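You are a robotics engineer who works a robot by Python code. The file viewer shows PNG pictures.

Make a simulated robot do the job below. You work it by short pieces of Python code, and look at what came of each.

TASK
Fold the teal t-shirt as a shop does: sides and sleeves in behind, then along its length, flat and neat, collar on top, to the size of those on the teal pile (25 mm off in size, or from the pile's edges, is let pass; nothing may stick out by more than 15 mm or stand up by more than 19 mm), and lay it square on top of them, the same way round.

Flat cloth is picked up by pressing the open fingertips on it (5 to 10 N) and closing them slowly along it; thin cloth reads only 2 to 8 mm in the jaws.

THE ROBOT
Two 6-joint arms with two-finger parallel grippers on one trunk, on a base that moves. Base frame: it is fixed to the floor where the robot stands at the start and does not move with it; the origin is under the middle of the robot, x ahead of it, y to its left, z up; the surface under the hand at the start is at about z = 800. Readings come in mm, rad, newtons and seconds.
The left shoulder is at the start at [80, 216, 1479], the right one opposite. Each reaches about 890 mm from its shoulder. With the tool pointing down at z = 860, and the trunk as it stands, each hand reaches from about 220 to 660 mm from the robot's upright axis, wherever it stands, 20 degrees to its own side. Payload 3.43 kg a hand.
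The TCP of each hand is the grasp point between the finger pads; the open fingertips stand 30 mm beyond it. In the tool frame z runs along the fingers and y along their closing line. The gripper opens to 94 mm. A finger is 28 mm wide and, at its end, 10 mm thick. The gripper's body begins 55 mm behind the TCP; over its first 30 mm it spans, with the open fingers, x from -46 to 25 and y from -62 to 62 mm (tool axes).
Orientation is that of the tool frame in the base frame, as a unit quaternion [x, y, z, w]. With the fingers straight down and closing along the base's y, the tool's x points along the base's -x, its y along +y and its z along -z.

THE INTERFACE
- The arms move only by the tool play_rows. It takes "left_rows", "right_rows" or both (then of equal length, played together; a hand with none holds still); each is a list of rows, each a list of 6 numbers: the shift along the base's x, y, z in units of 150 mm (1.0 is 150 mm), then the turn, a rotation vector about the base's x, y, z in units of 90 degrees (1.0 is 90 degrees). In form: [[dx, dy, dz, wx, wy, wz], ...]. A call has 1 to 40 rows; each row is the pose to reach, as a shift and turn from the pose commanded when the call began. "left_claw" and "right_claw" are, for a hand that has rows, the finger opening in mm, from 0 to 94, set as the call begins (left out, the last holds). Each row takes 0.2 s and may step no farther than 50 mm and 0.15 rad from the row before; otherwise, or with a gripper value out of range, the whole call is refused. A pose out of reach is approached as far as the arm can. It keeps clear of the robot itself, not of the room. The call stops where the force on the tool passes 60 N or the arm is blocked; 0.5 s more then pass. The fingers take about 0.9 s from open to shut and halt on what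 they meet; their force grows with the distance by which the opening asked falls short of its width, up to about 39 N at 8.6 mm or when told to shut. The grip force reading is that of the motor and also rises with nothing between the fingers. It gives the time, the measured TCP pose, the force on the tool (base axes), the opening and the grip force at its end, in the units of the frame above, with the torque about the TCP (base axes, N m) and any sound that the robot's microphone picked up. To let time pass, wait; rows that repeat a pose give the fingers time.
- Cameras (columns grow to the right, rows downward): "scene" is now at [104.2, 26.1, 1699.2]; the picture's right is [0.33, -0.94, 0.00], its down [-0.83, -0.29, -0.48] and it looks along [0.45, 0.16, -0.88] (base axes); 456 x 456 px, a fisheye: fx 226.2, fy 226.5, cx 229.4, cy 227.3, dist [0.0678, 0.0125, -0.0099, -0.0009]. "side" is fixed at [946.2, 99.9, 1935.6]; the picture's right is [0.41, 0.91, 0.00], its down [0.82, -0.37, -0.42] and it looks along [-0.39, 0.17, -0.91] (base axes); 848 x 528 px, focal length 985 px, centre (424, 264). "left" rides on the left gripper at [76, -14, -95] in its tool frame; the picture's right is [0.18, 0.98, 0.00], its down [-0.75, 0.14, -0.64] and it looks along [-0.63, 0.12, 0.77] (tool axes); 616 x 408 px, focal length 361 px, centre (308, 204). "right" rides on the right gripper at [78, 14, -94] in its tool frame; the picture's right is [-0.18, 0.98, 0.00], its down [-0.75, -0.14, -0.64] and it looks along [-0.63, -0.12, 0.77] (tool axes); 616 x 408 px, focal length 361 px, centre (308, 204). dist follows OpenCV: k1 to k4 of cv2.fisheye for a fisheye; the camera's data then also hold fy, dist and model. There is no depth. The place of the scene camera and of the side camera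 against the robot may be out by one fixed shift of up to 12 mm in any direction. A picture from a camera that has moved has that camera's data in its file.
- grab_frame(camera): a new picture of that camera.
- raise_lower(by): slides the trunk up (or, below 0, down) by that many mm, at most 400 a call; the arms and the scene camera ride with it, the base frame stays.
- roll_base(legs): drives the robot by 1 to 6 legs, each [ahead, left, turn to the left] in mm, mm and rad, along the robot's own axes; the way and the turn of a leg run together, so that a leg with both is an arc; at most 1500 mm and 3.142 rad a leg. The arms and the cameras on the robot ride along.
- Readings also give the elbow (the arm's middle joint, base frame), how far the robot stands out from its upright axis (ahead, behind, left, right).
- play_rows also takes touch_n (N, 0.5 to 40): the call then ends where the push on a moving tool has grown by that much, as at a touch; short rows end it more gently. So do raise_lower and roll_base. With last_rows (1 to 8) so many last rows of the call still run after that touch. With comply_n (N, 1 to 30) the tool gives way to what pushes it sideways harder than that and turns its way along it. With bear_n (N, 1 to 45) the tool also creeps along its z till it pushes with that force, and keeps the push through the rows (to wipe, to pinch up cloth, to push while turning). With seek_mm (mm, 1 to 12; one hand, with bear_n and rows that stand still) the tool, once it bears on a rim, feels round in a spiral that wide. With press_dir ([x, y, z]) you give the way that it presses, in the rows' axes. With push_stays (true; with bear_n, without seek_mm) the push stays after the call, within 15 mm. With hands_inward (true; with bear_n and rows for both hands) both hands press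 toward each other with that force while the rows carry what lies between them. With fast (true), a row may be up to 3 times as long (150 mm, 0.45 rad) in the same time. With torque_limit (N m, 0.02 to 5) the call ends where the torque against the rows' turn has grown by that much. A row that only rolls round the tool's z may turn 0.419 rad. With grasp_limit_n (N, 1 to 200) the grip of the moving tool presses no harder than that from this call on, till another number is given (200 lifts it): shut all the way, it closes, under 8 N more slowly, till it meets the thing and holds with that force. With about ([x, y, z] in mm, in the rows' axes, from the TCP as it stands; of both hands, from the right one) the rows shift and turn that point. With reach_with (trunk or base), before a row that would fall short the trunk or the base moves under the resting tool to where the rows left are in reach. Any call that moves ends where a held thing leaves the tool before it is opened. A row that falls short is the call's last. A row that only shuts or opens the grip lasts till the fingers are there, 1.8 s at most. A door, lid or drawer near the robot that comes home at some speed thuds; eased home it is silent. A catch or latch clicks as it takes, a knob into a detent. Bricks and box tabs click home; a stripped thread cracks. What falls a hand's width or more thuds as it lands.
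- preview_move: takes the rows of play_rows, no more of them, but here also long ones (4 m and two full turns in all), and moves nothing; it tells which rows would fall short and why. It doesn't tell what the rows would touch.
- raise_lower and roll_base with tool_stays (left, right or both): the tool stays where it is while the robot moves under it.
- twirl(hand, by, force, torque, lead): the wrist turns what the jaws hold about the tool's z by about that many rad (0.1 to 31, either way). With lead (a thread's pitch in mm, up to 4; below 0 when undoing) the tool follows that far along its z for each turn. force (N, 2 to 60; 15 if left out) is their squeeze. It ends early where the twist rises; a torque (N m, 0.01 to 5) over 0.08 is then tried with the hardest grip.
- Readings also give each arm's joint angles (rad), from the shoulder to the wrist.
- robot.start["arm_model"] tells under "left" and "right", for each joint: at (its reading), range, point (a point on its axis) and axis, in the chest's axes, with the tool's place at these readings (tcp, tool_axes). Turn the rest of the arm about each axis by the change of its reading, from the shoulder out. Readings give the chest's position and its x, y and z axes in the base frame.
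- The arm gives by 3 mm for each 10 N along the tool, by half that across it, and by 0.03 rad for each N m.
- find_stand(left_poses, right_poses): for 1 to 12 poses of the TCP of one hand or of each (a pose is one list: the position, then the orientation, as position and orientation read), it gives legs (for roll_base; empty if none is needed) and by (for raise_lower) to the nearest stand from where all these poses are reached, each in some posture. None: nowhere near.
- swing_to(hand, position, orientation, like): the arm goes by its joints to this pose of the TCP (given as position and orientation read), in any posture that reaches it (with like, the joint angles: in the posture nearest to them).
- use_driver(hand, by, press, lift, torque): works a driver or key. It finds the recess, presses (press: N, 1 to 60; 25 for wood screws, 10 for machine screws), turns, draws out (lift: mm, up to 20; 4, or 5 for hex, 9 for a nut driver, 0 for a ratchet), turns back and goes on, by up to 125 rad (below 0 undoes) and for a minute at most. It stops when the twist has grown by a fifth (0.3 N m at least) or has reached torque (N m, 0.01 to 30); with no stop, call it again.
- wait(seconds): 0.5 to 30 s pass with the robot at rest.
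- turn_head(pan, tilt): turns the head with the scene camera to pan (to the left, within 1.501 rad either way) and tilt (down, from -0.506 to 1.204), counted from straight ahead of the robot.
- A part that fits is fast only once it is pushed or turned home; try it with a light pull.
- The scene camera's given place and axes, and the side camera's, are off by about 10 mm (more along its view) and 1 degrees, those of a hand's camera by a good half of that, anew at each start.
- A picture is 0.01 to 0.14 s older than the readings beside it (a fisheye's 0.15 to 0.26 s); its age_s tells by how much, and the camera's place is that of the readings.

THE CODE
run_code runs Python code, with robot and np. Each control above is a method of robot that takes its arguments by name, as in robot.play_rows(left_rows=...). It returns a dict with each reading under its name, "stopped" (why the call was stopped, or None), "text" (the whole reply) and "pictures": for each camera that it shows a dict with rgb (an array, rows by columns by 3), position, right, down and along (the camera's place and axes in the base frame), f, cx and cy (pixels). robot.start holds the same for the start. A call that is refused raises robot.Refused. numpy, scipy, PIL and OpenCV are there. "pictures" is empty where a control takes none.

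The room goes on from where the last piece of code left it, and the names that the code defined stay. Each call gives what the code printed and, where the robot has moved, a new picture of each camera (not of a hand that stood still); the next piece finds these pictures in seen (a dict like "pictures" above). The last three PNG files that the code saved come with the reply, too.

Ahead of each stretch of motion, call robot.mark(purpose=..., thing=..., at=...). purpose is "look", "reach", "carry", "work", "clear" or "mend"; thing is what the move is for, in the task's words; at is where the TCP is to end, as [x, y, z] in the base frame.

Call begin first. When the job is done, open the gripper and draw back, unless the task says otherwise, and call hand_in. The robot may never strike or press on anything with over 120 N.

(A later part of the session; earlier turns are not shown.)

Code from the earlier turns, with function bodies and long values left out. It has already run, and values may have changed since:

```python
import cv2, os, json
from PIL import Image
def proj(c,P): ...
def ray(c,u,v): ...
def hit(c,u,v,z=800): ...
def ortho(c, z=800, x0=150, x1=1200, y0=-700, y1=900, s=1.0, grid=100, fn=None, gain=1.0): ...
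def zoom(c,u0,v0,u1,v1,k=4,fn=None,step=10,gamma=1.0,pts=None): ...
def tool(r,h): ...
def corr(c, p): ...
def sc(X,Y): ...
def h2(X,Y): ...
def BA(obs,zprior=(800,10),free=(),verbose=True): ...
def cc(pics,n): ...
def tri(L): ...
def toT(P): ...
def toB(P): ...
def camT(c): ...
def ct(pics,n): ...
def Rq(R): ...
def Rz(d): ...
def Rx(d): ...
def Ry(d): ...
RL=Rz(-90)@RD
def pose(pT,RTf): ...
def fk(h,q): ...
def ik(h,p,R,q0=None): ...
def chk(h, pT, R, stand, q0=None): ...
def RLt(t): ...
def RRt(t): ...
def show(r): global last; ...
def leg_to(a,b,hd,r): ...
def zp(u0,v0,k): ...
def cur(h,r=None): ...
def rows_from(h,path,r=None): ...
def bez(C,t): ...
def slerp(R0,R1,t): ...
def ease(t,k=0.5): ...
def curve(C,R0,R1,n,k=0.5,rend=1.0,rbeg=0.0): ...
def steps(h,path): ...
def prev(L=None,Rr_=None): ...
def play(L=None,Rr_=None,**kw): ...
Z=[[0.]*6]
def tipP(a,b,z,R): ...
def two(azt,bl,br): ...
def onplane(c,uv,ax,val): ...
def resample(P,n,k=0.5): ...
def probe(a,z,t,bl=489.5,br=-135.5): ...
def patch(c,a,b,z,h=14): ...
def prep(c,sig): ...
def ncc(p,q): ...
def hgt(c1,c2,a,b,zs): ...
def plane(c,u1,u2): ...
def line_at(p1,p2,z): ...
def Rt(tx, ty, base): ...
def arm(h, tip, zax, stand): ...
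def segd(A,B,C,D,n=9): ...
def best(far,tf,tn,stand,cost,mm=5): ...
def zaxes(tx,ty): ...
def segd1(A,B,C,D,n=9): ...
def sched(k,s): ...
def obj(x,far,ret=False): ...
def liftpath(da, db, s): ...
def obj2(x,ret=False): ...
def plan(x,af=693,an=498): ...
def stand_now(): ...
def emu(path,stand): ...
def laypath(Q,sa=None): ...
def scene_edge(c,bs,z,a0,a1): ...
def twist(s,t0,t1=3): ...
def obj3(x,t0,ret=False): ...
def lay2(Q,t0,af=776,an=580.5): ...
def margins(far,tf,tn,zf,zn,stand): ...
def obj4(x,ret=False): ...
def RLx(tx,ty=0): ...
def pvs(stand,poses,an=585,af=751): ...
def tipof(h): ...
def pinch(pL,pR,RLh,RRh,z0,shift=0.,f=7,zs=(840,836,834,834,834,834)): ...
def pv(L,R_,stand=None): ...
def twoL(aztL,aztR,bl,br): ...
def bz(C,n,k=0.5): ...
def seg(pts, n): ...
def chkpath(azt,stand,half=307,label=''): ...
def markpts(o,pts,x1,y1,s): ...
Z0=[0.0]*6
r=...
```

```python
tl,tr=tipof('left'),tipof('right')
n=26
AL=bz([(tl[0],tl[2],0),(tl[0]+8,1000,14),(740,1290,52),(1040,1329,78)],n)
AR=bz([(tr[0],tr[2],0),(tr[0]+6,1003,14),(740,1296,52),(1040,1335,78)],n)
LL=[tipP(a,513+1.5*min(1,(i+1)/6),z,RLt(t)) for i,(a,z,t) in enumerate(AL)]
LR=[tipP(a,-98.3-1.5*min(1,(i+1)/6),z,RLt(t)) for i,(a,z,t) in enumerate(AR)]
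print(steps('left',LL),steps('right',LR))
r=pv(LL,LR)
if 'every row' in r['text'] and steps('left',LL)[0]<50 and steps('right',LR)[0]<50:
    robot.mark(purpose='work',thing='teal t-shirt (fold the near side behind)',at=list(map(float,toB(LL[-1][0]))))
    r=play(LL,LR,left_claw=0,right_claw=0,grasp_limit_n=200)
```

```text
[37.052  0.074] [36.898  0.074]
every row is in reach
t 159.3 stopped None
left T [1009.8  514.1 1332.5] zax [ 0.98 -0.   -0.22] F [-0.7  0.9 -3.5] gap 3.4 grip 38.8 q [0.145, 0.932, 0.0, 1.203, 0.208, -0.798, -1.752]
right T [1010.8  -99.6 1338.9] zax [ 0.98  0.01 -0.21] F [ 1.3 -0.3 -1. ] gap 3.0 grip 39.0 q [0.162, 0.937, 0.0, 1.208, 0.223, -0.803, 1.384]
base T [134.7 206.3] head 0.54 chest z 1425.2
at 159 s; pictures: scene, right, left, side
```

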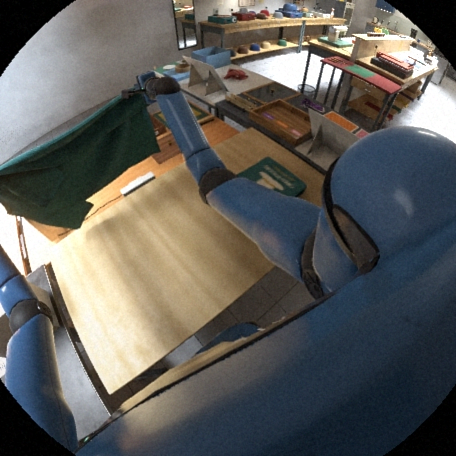

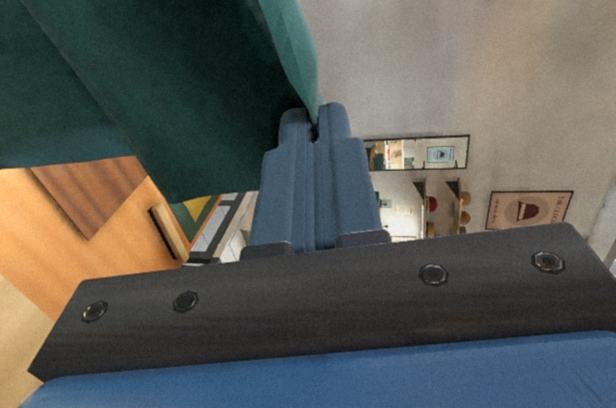

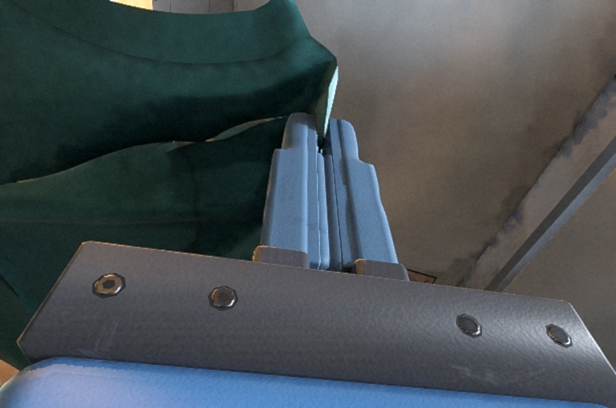

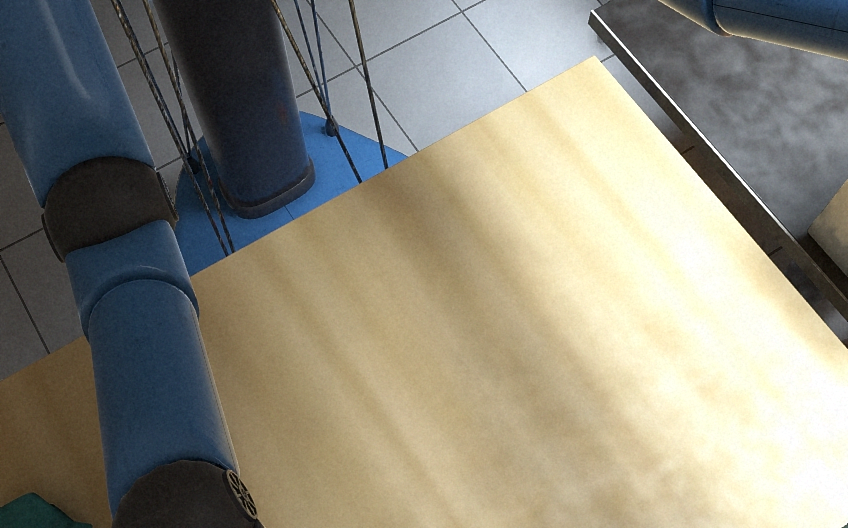

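```python
c=ct(seen,'scene')
# view on the vertical plane a=1045
s=1.3
bs=np.arange(680,-200,-1/s); zs=np.arange(1400,760,-1/s)
Zz,Bb=np.meshgrid(zs,bs,indexing='ij')
uv=proj(c,np.stack([np.full_like(Zz,1045),Bb,Zz],-1)).astype(np.float32)
o=cv2.remap(np.ascontiguousarray(c['rgb']),uv[...,0],uv[...,1],cv2.INTER_CUBIC)
o=(255*(o/255.)**0.55).astype(np.uint8)
for z in range(800,1400,100): cv2.line(o,(0,int((1400-z)*s)),(30,int((1400-z)*s)),(255,0,0),1); cv2.putText(o,str(z),(32,int((1400-z)*s)),0,0.5,(255,255,0),1)
Image.fromarray(o).save('o1.png')
```

```text
at 159 s; pictures: o1.png
```

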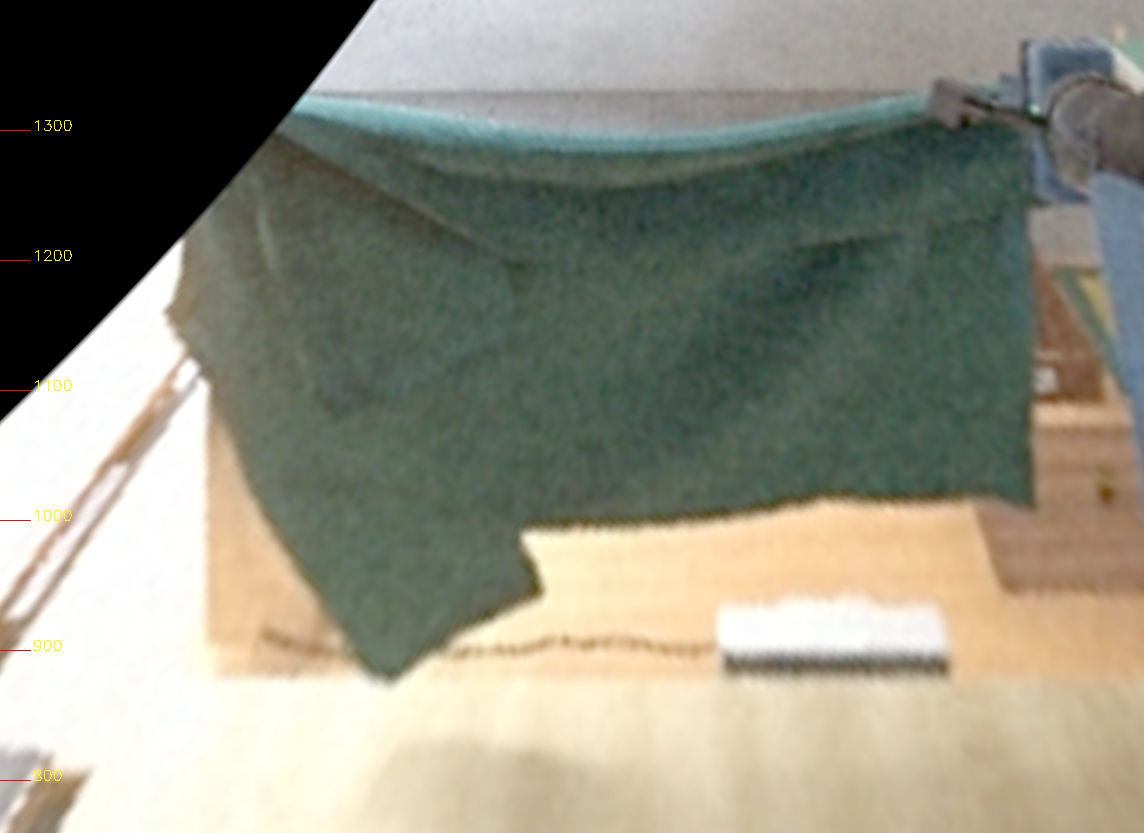

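```python
def vplane(c,a,fn,s=1.3,b0=680,b1=-200,z0=1400,z1=760):
    bs=np.arange(b0,b1,-1/s); zs=np.arange(z0,z1,-1/s)
    Zz,Bb=np.meshgrid(zs,bs,indexing='ij')
    uv=proj(c,np.stack([np.full_like(Zz,a),Bb,Zz],-1)).astype(np.float32)
    o=cv2.remap(np.ascontiguousarray(c['rgb']),uv[...,0],uv[...,1],cv2.INTER_CUBIC)
    o=(255*(o/255.)**0.55).astype(np.uint8)
    for z in range(800,1400,100): cv2.line(o,(0,int((z0-z)*s)),(30,int((z0-z)*s)),(255,0,0),1); cv2.putText(o,str(z),(32,int((z0-z)*s)),0,0.5,(255,255,0),1)
    Image.fromarray(o).save(fn)
g=robot.grab_frame(camera='scene'); vplane(ct(g['pictures'],'scene'),1045,'o1.png')
tl,tr=tipof('left'),tipof('right'); print(tl,tr)
PL=resample([(tl[0],tl[2],77),(1030,1300,74),(835,1066,38),(690,940,20),(548,815,6)],26,0.5)
PR=resample([(tr[0],tr[2],77),(1030,1305,74),(832,1068,38),(686,941,20),(542,815,6)],26,0.5)
LL=[tipP(a,514.3+3*min(1,(i+1)/4),z,RLt(t)) for i,(a,z,t) in enumerate(PL)]
LR=[tipP(a,-99.7-3*min(1,(i+1)/4),z,RLt(t)) for i,(a,z,t) in enumerate(PR)]
print(steps('left',LL),steps('right',LR))
r=pv(LL,LR)
```

```text
[1039.056  513.993 1325.988] [1040.093  -99.476 1332.568]
[32.59  0.07] [33.042  0.07 ]
every row is in reach
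at 162 s; pictures: scene, side, o1.png
```

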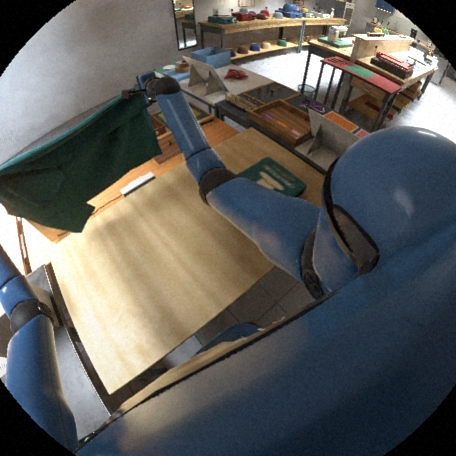

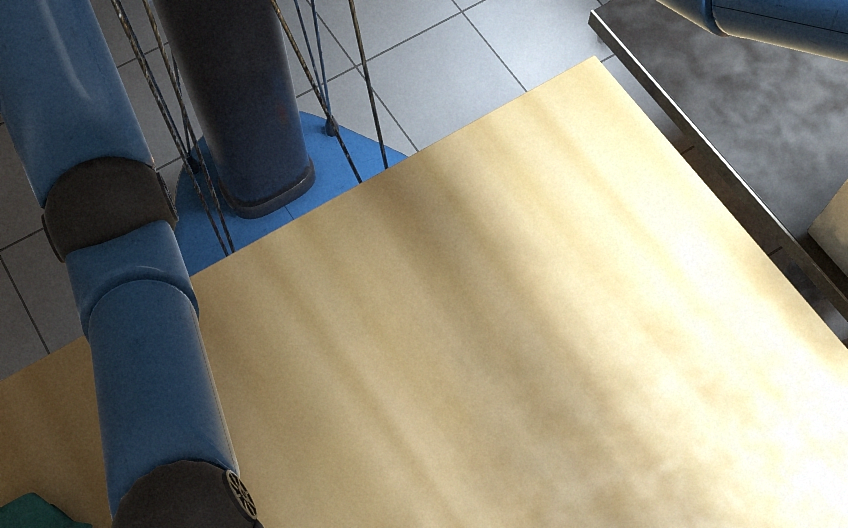

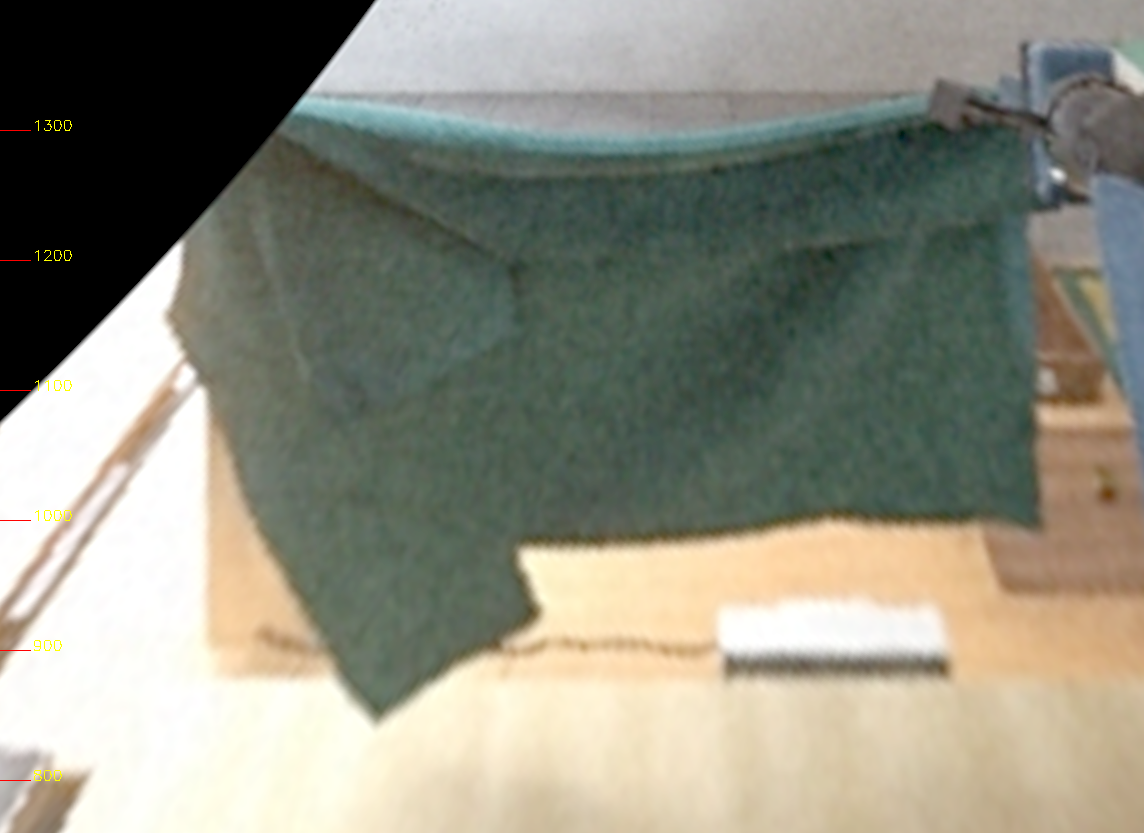

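```python
PL=resample([(tl[0],tl[2],77),(1024,1288,73),(860,1073,42),(748,1007,28),(548,815,6)],26,0.5)
PR=resample([(tr[0],tr[2],77),(1024,1293,73),(857,1076,42),(744,1009,28),(542,815,6)],26,0.5)
LL=[tipP(a,514.3+3*min(1,(i+1)/4),z,RLt(t)) for i,(a,z,t) in enumerate(PL)]
LR=[tipP(a,-99.7-3*min(1,(i+1)/4),z,RLt(t)) for i,(a,z,t) in enumerate(PR)]
print(steps('left',LL),steps('right',LR))
r=pv(LL,LR)
if 'every row' in r['text']:
    robot.mark(purpose='work',thing='teal t-shirt (fold the near side behind)',at=list(map(float,toB(LL[-1][0]))))
    r=play(LL,LR)
```

```text
[32.579  0.068] [33.028  0.068]
every row is in reach
t 167.8 stopped None
left T [544.8 517.6 844.8] zax [ 0.11 -0.   -0.99] F [ 2.2 -0.2  0.7] gap 3.3 grip 39.3 q [0.288, -0.098, 0.0, 1.745, 0.033, -1.543, -1.864]
right T [ 538.1 -102.8  844.4] zax [ 0.11 -0.01 -0.99] F [ 1.  -0.  -0.2] gap 2.5 grip 38.5 q [0.312, -0.117, 0.0, 1.765, 0.026, -1.541, 1.262]
base T [134.7 206.3] head 0.54 chest z 1425.2
at 168 s; pictures: scene, right, left, side
```

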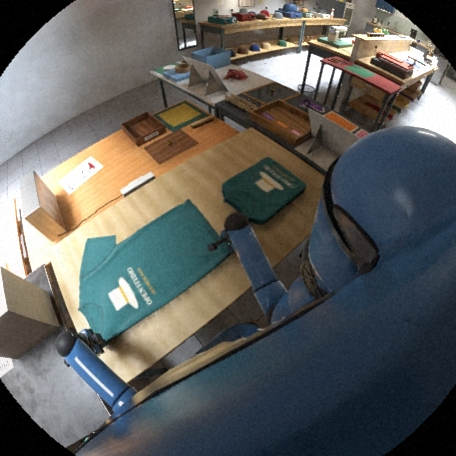

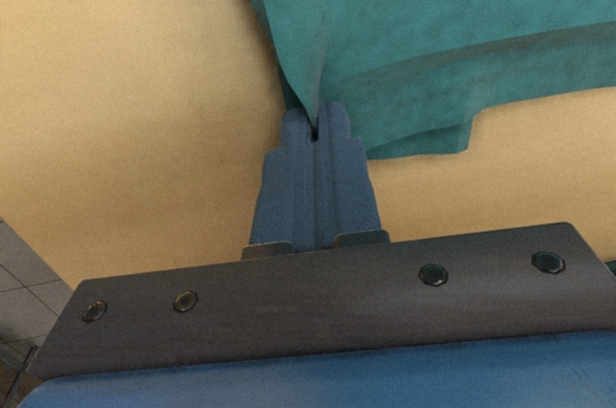

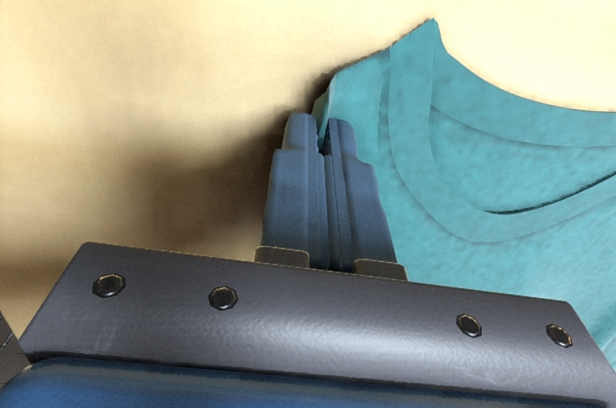

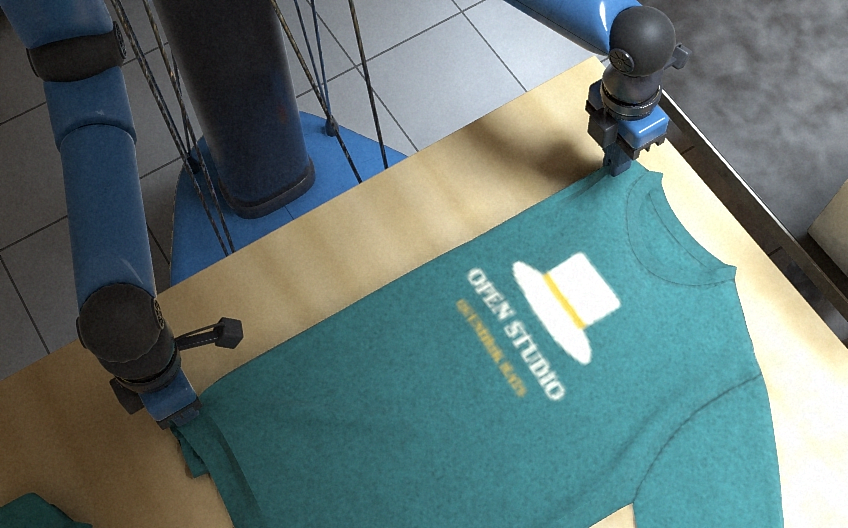

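```python
o=ortho(ct(seen,'side'),z=805,x0=450,x1=1080,y0=-200,y1=650,s=1.6,grid=50,fn='o1.png')
o=ortho(ct(seen,'scene'),z=803,x0=450,x1=1080,y0=-200,y1=650,s=1.6,grid=50,fn='o2.png',gain=1.2)
o=ortho(ct(seen,'right'),z=805,x0=480,x1=760,y0=-200,y1=0,s=3,grid=50,fn='o3.png',gain=1.4)
```

```text
at 168 s; pictures: o1.png, o2.png, o3.png
```

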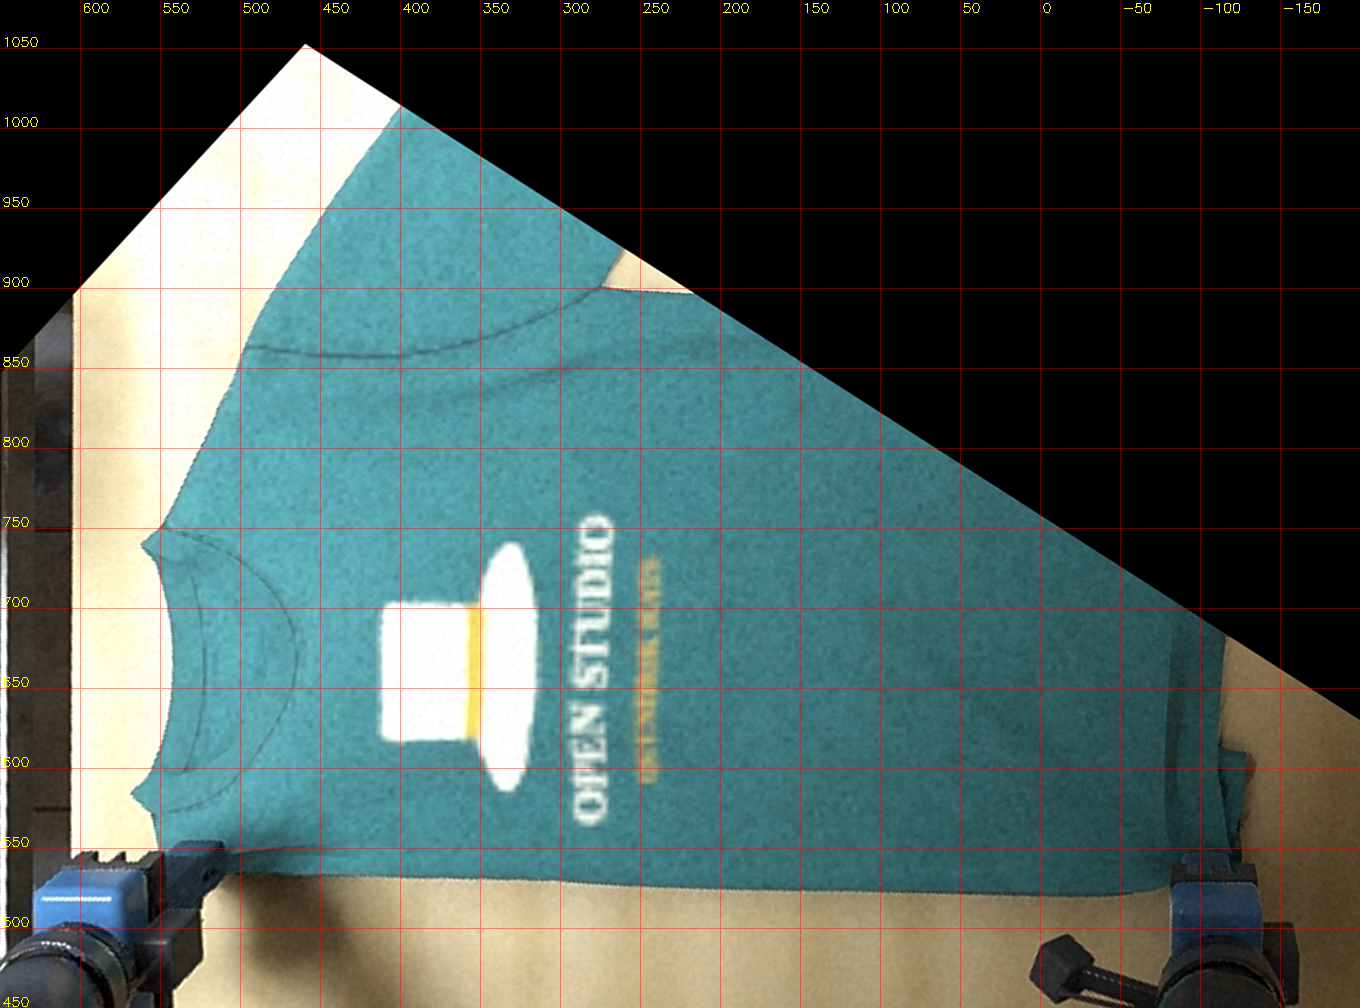

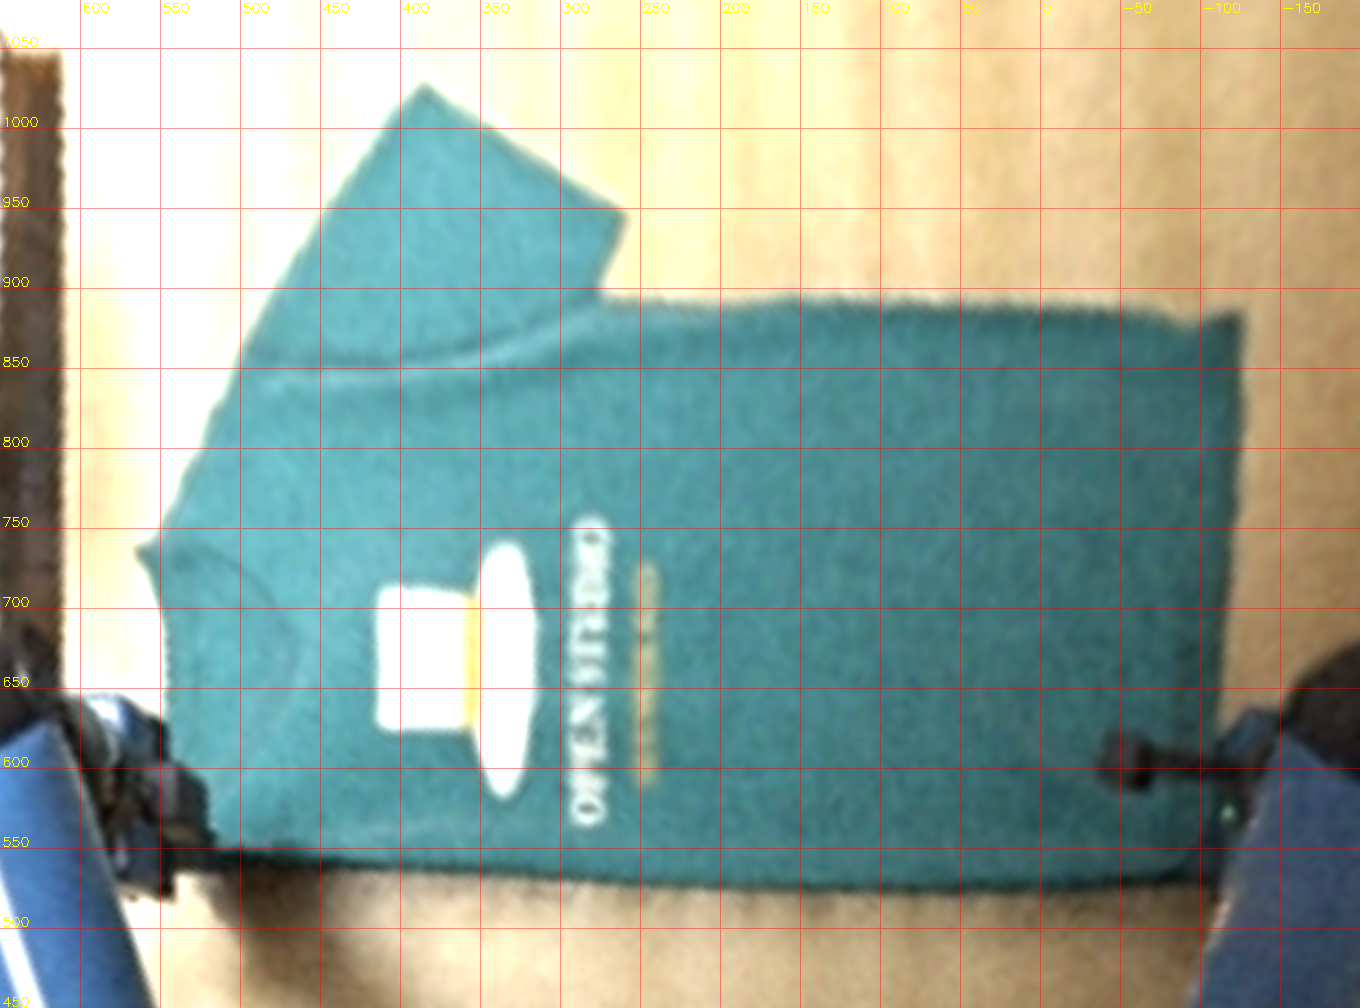

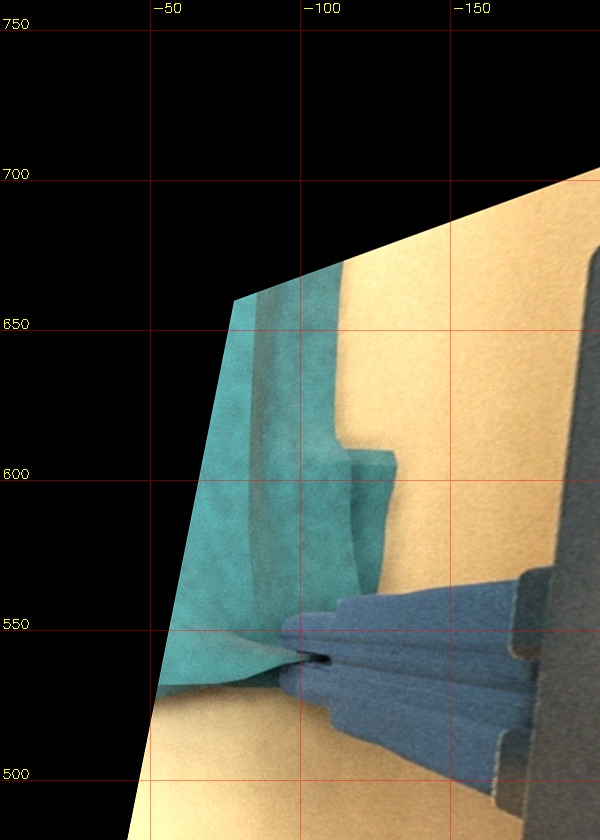

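```python
tl,tr=tipof('left'),tipof('right'); Rl=cur('left')[1]; Rr=cur('right')[1]
def rel(t,R,tgt):
    w=[tipP(t[0]+d,t[1],t[2]+dz,R) for d,dz in [(0,0),(0,-1),(-5,-2),(-12,-2),(-18,0),(-21,8)]]
    p=w[-1][0]
    return w+curve([p,p+[-5,0,75],np.array([tgt[0]-30,tgt[1],925.]),np.array([tgt[0],tgt[1],862.])],R,RL,12,k=0.4)
L=rel(tl,Rl,(765,500)); R_=rel(tr,Rr,(761,-97))
print(steps('left',L),steps('right',R_))
r=pv(L,R_)
if 'every row' in r['text'] and steps('left',L)[0]<50 and steps('right',R_)[0]<50:
    robot.mark(purpose='clear',thing='teal t-shirt (near fold)',at=list(map(float,toB(L[8][0]))))
    r=play(L[:8],R_[:8],left_claw=28,right_claw=28)
    robot.mark(purpose='reach',thing='teal t-shirt (far fold line)',at=list(map(float,toB([790,500,862]))))
    r=play(L[8:],R_[8:],left_claw=46,right_claw=46)
    r=robot.roll_base(legs=[leg_to(160,204,0,last)]); show(r)
```

```text
[34.392  0.009] [34.701  0.009]
every row is in reach
t 171.3 stopped None
left T [533.  516.5 878. ] zax [ 0.1  0.  -1. ] F [ 0.2  1.1 -0.6] gap 28.3 grip 0.1 q [0.291, -0.122, 0.0, 1.876, 0.026, -1.662, -1.864]
right T [ 525.6 -102.8  877.1] zax [ 0.09 -0.   -1.  ] F [ 0.9  0.3 -0.3] gap 27.6 grip 0.1 q [0.325, -0.14, 0.0, 1.892, 0.024, -1.662, 1.253]
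base T [134.7 206.3] head 0.54 chest z 1425.1
t 173.8 stopped None
left T [765.4 499.6 861.6] zax [-0.01  0.   -1.  ] F [-0.6  0.8 -0.6] gap 46.4 grip 0.1 q [0.129, 0.658, 0.0, 0.73, -0.002, -1.395, -1.7]
right T [761.6 -96.6 862.5] zax [-0.  0. -1.] F [-1.  -0.7  0.8] gap 45.6 grip 0.2 q [0.171, 0.634, 0.0, 0.778, 0.003, -1.414, 1.405]
base T [134.7 206.3] head 0.54 chest z 1425.1
t 175.4 stopped None
left T [795.2 491.6 860.8] zax [-0.01  0.   -1.  ] F [-0.4 -0.1  1.6] gap 46.4 grip 0.0 q [0.129, 0.656, 0.0, 0.733, -0.002, -1.396, -1.702]
right T [ 785.5 -104.6  861.5] zax [-0.  0. -1.] F [ 0.9 -0.5 -0.9] gap 45.6 grip 0.1 q [0.171, 0.632, 0.0, 0.782, 0.003, -1.414, 1.405]
base T [162.6 204.4] head -0.09 chest z 1425.1
at 175 s; pictures: scene, right, left, side
```

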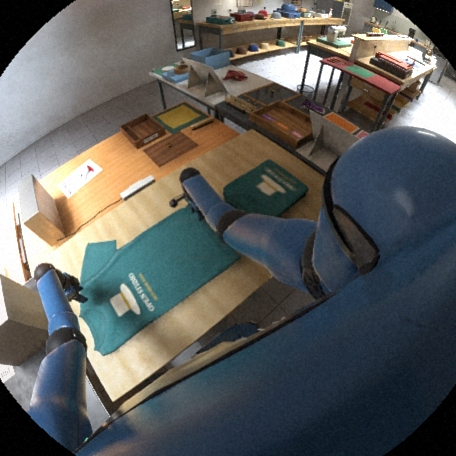

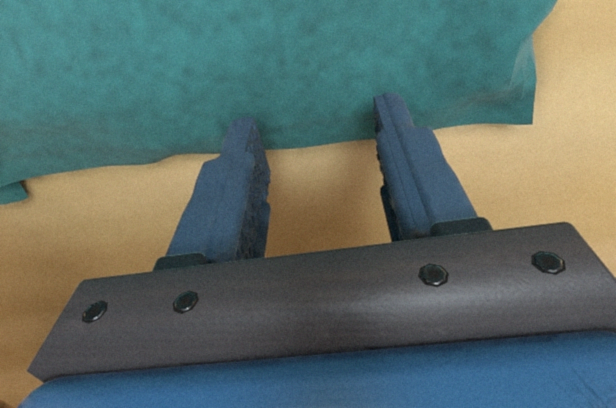

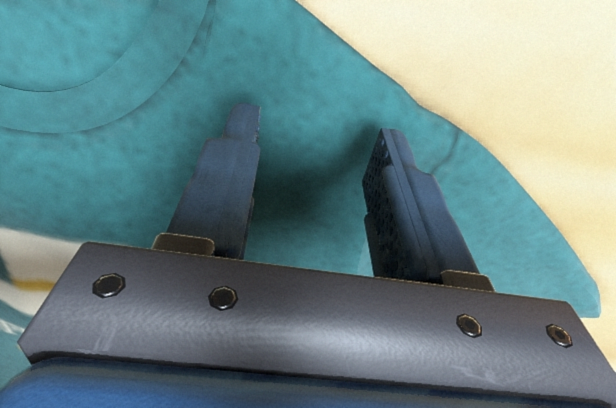

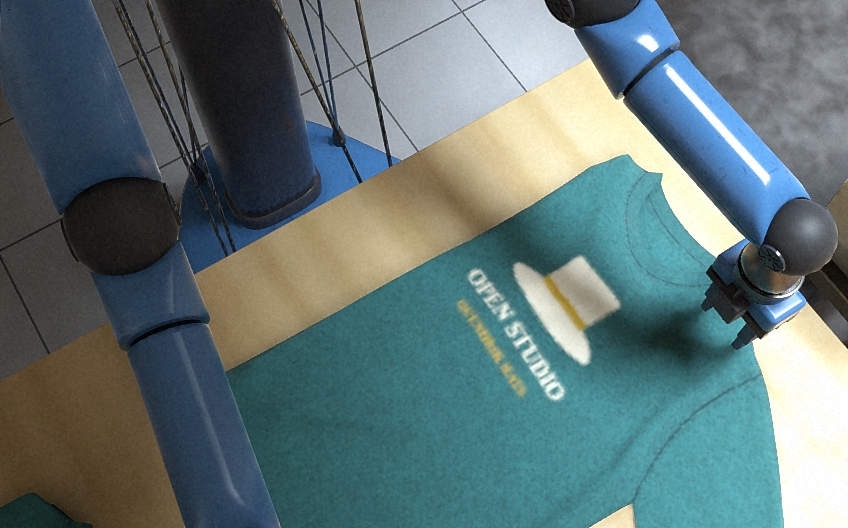

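```python
o=ortho(ct(seen,'side'),z=805,x0=450,x1=950,y0=-200,y1=650,s=1.6,grid=50,fn='o1.png')
oL=ortho(ct(seen,'left'),z=803,x0=600,x1=920,y0=400,y1=600,s=2.5,grid=50,gain=1.1)
oL=markpts(oL,[(790,500),(767,500),(813,500)],920,600,2.5)
oR=ortho(ct(seen,'right'),z=803,x0=600,x1=920,y0=-180,y1=20,s=2.5,grid=50,gain=1.4)
oR=markpts(oR,[(785,-97),(762,-97),(808,-97)],920,20,2.5)
Image.fromarray(np.hstack([oL,oR])).save('o2.png')
o=ortho(ct(seen,'scene'),z=803,x0=450,x1=1080,y0=-200,y1=650,s=1.6,grid=50,fn='o3.png',gain=1.2)
```

```text
at 175 s; pictures: o1.png, o2.png, o3.png
```

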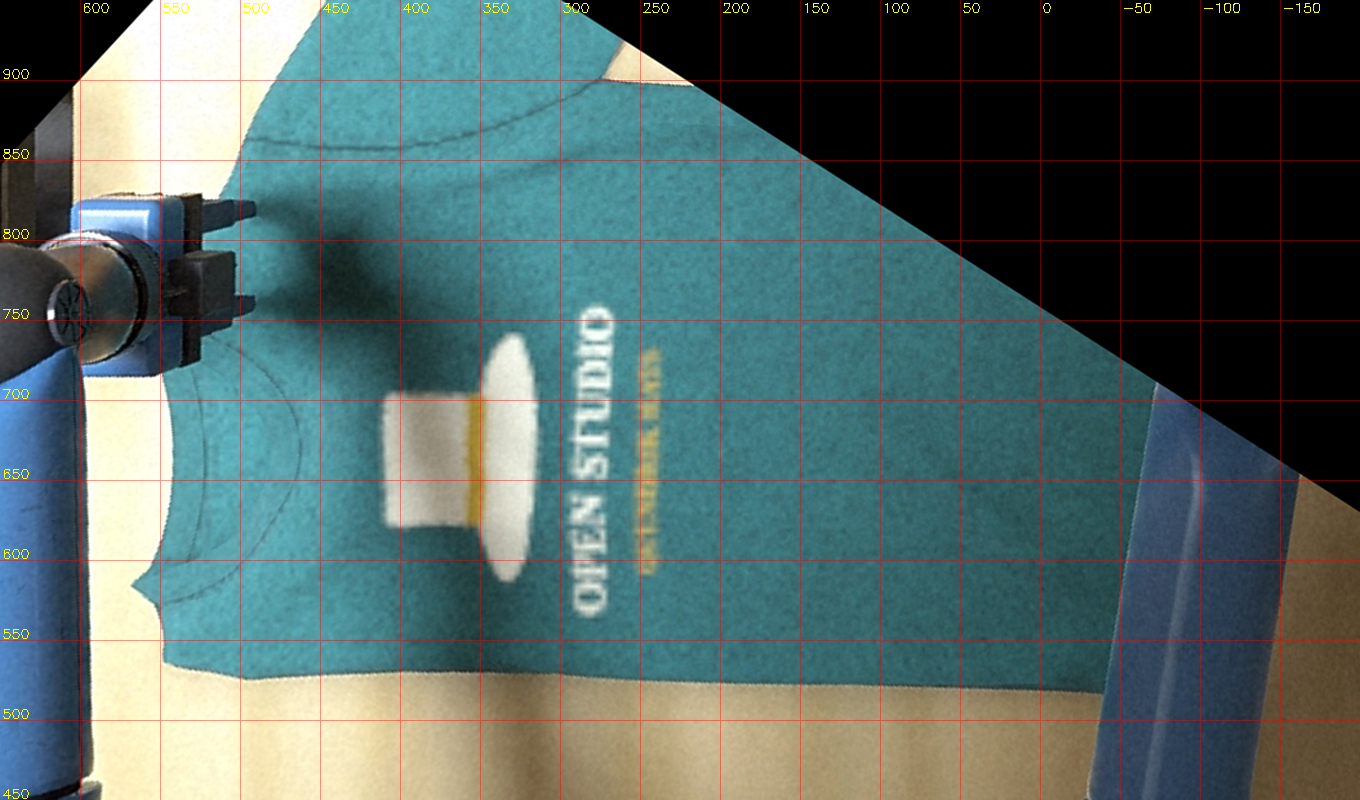

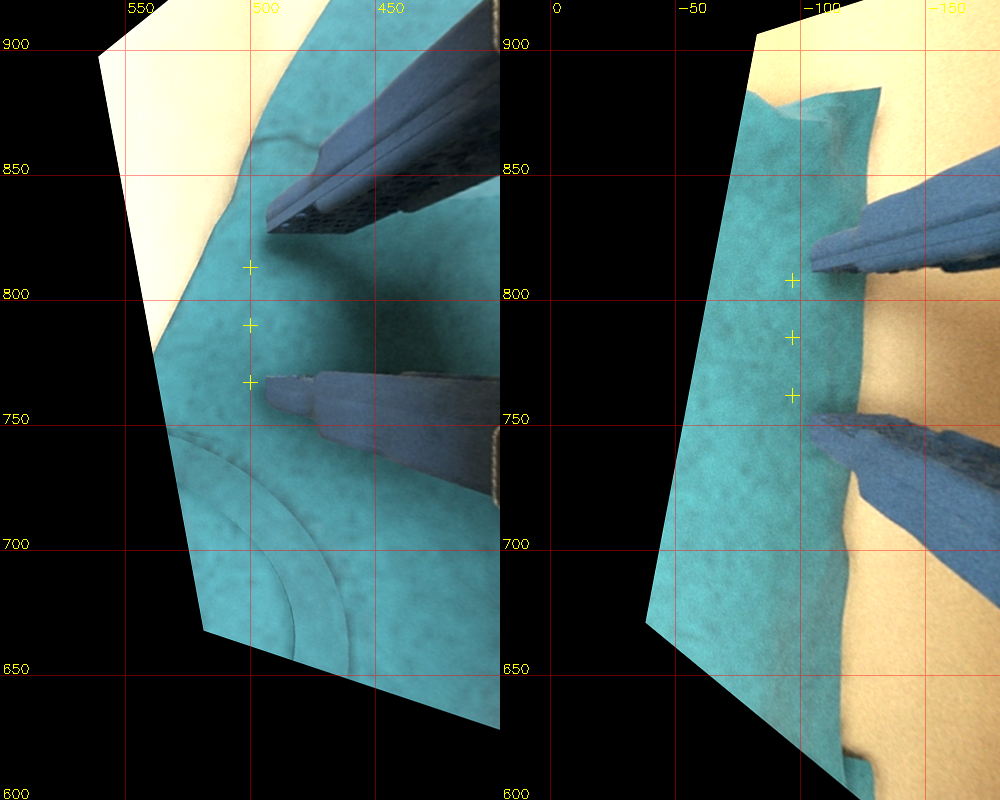

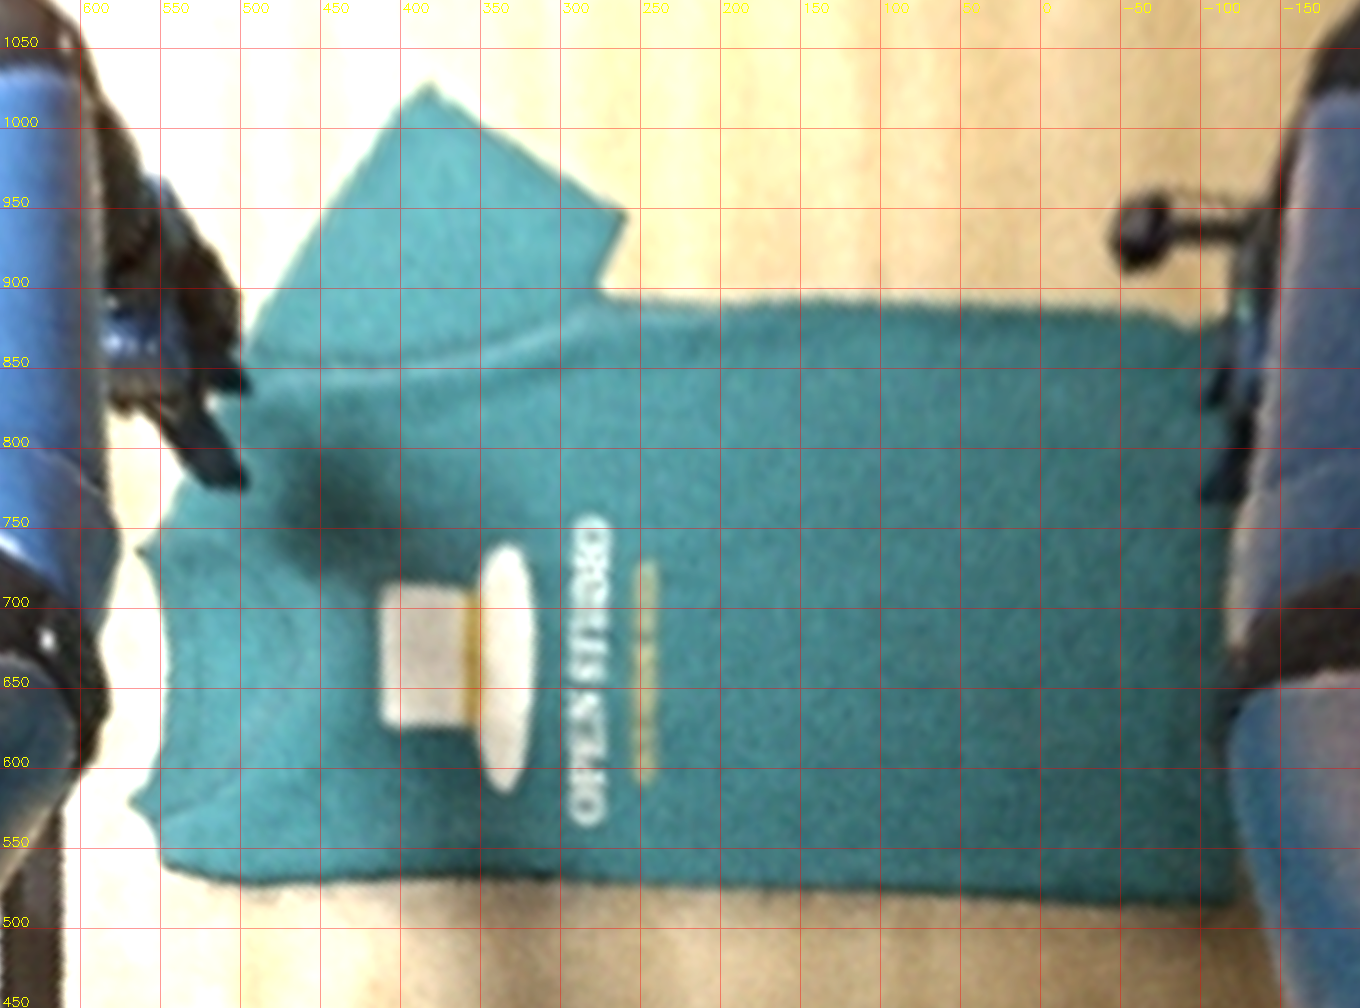

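```python
def chk2(aztL,aztR,bl,br,stand=None,label=''):
    L,R_=twoL(aztL,aztR,bl,br)
    if stand: L=emu(L,stand); R_=emu(R_,stand)
    r=robot.preview_move(left_rows=rows_from('left',L),right_rows=rows_from('right',R_))
    print(label,'->',r['text'][:520].replace('\n',' | '))
for t in (26,32,38,44):
    for ch in (1425,1460):
        chk2([(766,804,0),(650,930,t/2),(543,1047,t)],[(757,804,0),(640,930,t/2),(530,1050,t)],504,-102,stand=(162.6,204.4,ch,-0.09),label=f't{t} ch{ch}')
```

```text
t26 ch1425 -> right hand would fall short: row 3 (row 3: joint 3 at its end (1 is at the shoulder); short by 6.0 mm and 0.0 rad; the last pose is in reach with the trunk moved by 50.0 mm; with reach_with the robot looks for a place from which the rows are in reach)
t26 ch1460 -> every row is in reach
t32 ch1425 -> left hand would fall short: row 3 (row 3: joint 3 at its end (1 is at the shoulder); short by 7.0 mm and 0.017 rad; no clear posture reaches the last pose from here; it does with the base -71.0 mm ahead and 71.0 to the left; it does with the tool turned by [0.122, 0.209, 0.105] rad about the base axes; with reach_with the robot looks for a place from which the rows are in reach) | right hand would fall short: row 3 (row 3: joint 3 at its end (1 is at the shoulder); short by 13.0 mm and 0.017 rad; no clear posture rea
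t32 ch1460 -> right hand would fall short: row 3 (row 3: the arm would meet the robot's body; short by 17.0 mm and 0.035 rad; no clear posture reaches the last pose from here; it does with the base 0.0 mm ahead and 100.0 to the left; it does with the tool turned by [-0.035, 0.262, 0.0] rad about the base axes; with reach_with the robot looks for a place from which the rows are in reach)
t38 ch1425 -> left hand would fall short: row 3 (row 3: the arm would meet the robot's body; short by 15.0 mm and 0.035 rad; no clear posture reaches the last pose from here; it does with the base -71.0 mm ahead and 71.0 to the left; it does with the tool turned by [-0.035, 0.262, 0.0] rad about the base axes; with reach_with the robot looks for a place from which the rows are in reach) | right hand would fall short: row 3 (row 3: the arm would meet the robot's body; short by 30.0 mm and 0.052 rad; no clear posture reaches the las
t38 ch1460 -> left hand would fall short: row 3 (row 3: the arm would meet the robot's body; short by 28.0 mm and 0.052 rad; no clear posture reaches the last pose from here; it does with the base 0.0 mm ahead and 100.0 to the left; it does with the tool turned by [-0.035, 0.262, 0.0] rad about the base axes; with reach_with the robot looks for a place from which the rows are in reach) | right hand would fall short: row 3 (row 3: the arm would meet the robot's body; short by 43.0 mm and 0.087 rad; no clear posture reaches the last
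t44 ch1425 -> left hand would fall short: row 3 (row 3: the arm would meet the robot's body; short by 40.0 mm and 0.087 rad; no clear posture reaches the last pose from here; it does with the base -71.0 mm ahead and 71.0 to the left; it does with the tool turned by [0.209, 0.401, 0.262] rad about the base axes; with reach_with the robot looks for a place from which the rows are in reach) | right hand would fall short: row 3 (row 3: the arm would meet the robot's body; short by 53.0 mm and 0.122 rad; no clear posture reaches the la
t44 ch1460 -> left hand would fall short: row 3 (row 3: the arm would meet the robot's body; short by 49.0 mm and 0.105 rad; no clear posture reaches the last pose from here; it does with the base 0.0 mm ahead and 100.0 to the left; it does with the tool turned by [-0.035, 0.262, 0.0] rad about the base axes; with reach_with the robot looks for a place from which the rows are in reach) | right hand would fall short: row 3 (row 3: the arm would meet the robot's body; short by 63.0 mm and 0.14 rad; no clear posture reaches the last
at 175 s; pictures: scene, side
```

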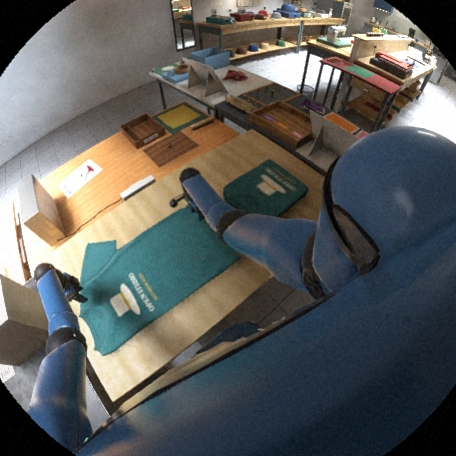

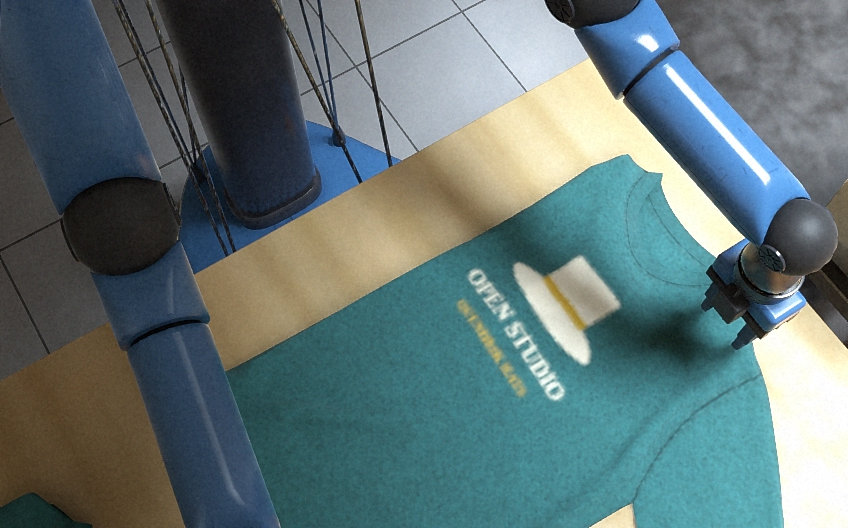

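```python
UL=resample([(766,803,0),(748,835,2),(650,938,13),(541,1046,25)],14,0.5)
UR=resample([(757,803,0),(740,835,2),(645,938,13),(540,1045,25)],14,0.5)
DL=resample([(541,1046,25),(640,940,15),(775,816,0)],16,0.5)
DR=resample([(540,1045,25),(634,940,15),(766,816,0)],16,0.5)
chk2(list(UL)+list(DL)+[(795,814,0)],list(UR)+list(DR)+[(786,814,0)],504.5,-102.5)
chk2([(786,803,0)],[(777,803,0)],501,-99)
```

```text
-> every row is in reach
 -> every row is in reach
at 175 s; pictures: scene, side
```

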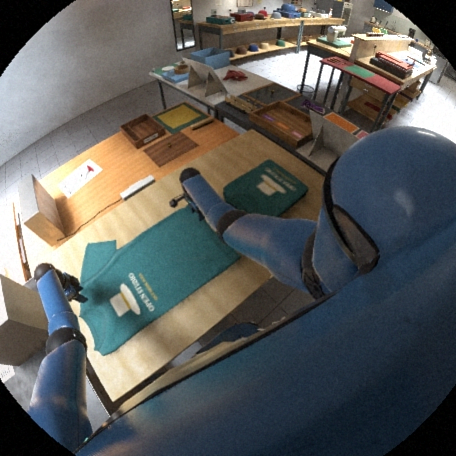

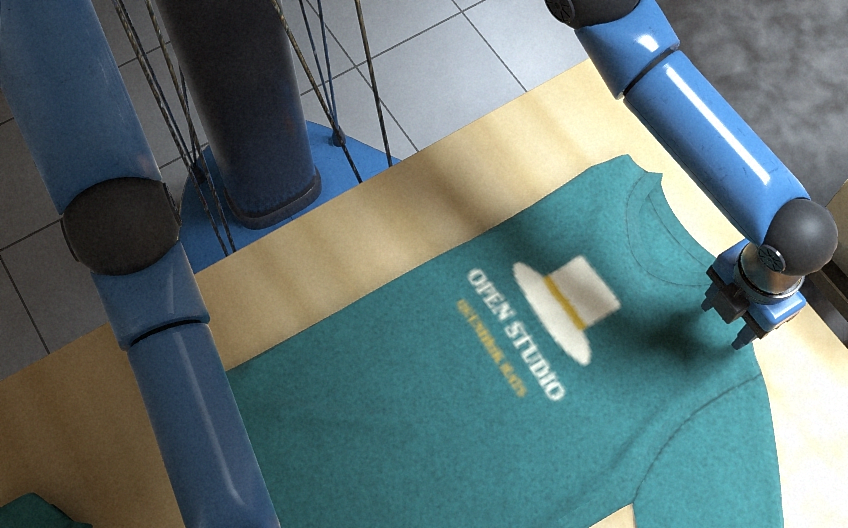

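```python
robot.mark(purpose='reach',thing='teal t-shirt (far fold line)',at=list(map(float,toB([788,501,833]))))
def pinch2(pL,pR,RLh,RRh,shiftv=(0,0,0),f=7,zs=(848,839,835,833,833,833,833)):
    L=[(np.array([pL[0],pL[1],z]),RLh) for z in zs]; R_=[(np.array([pR[0],pR[1],z]),RRh) for z in zs]
    r=play(L,R_,bear_n=f)
    if min(r['left_ft_force'][2],r['right_ft_force'][2])<5:
        r=robot.play_rows(left_rows=[Z0]*3,right_rows=[Z0]*3,bear_n=f); show(r)
    if min(r['left_ft_force'][2],r['right_ft_force'][2])>4.5:
        rows=[list(map(float,toB(np.array(shiftv)*d/20/150)))+[0,0,0] for d in (3,7,11,15,18,20,20,20,20)]
        r=robot.play_rows(left_rows=rows,right_rows=rows,left_claw=0,right_claw=0,bear_n=f,grasp_limit_n=25); show(r)
    else: print('no contact')
pinch2((788,501),(779,-99),RL,RL,shiftv=(-20,0,0))
```

```text
t 176.9 stopped None
left T [785.6 501.7 832.2] zax [ 0. -0. -1.] F [-1.   1.7  5.3] gap 46.4 grip 0.3 q [0.15, 0.684, 0.0, 0.579, 0.002, -1.262, -1.716]
right T [777.9 -98.9 832.8] zax [ 0.  0. -1.] F [0.7 0.9 6.5] gap 45.6 grip 0.0 q [0.162, 0.656, 0.0, 0.634, 0.002, -1.288, 1.403]
base T [162.3 204.3] head -0.04 chest z 1425.2
t 179.7 stopped None
left T [767.  501.6 832.2] zax [ 0.01 -0.   -1.  ] F [2.7 0.  6. ] gap 3.6 grip 24.3 q [0.155, 0.576, 0.0, 0.777, 0.003, -1.349, -1.723]
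right T [758.1 -99.  832.7] zax [ 0.01 -0.   -1.  ] F [ 1.4 -1.2  7.2] gap 3.8 grip 24.4 q [0.168, 0.55, 0.0, 0.824, 0.0, -1.368, 1.4]
base T [162.3 204.3] head -0.09 chest z 1425.2
at 180 s; pictures: scene, right, left, side
```

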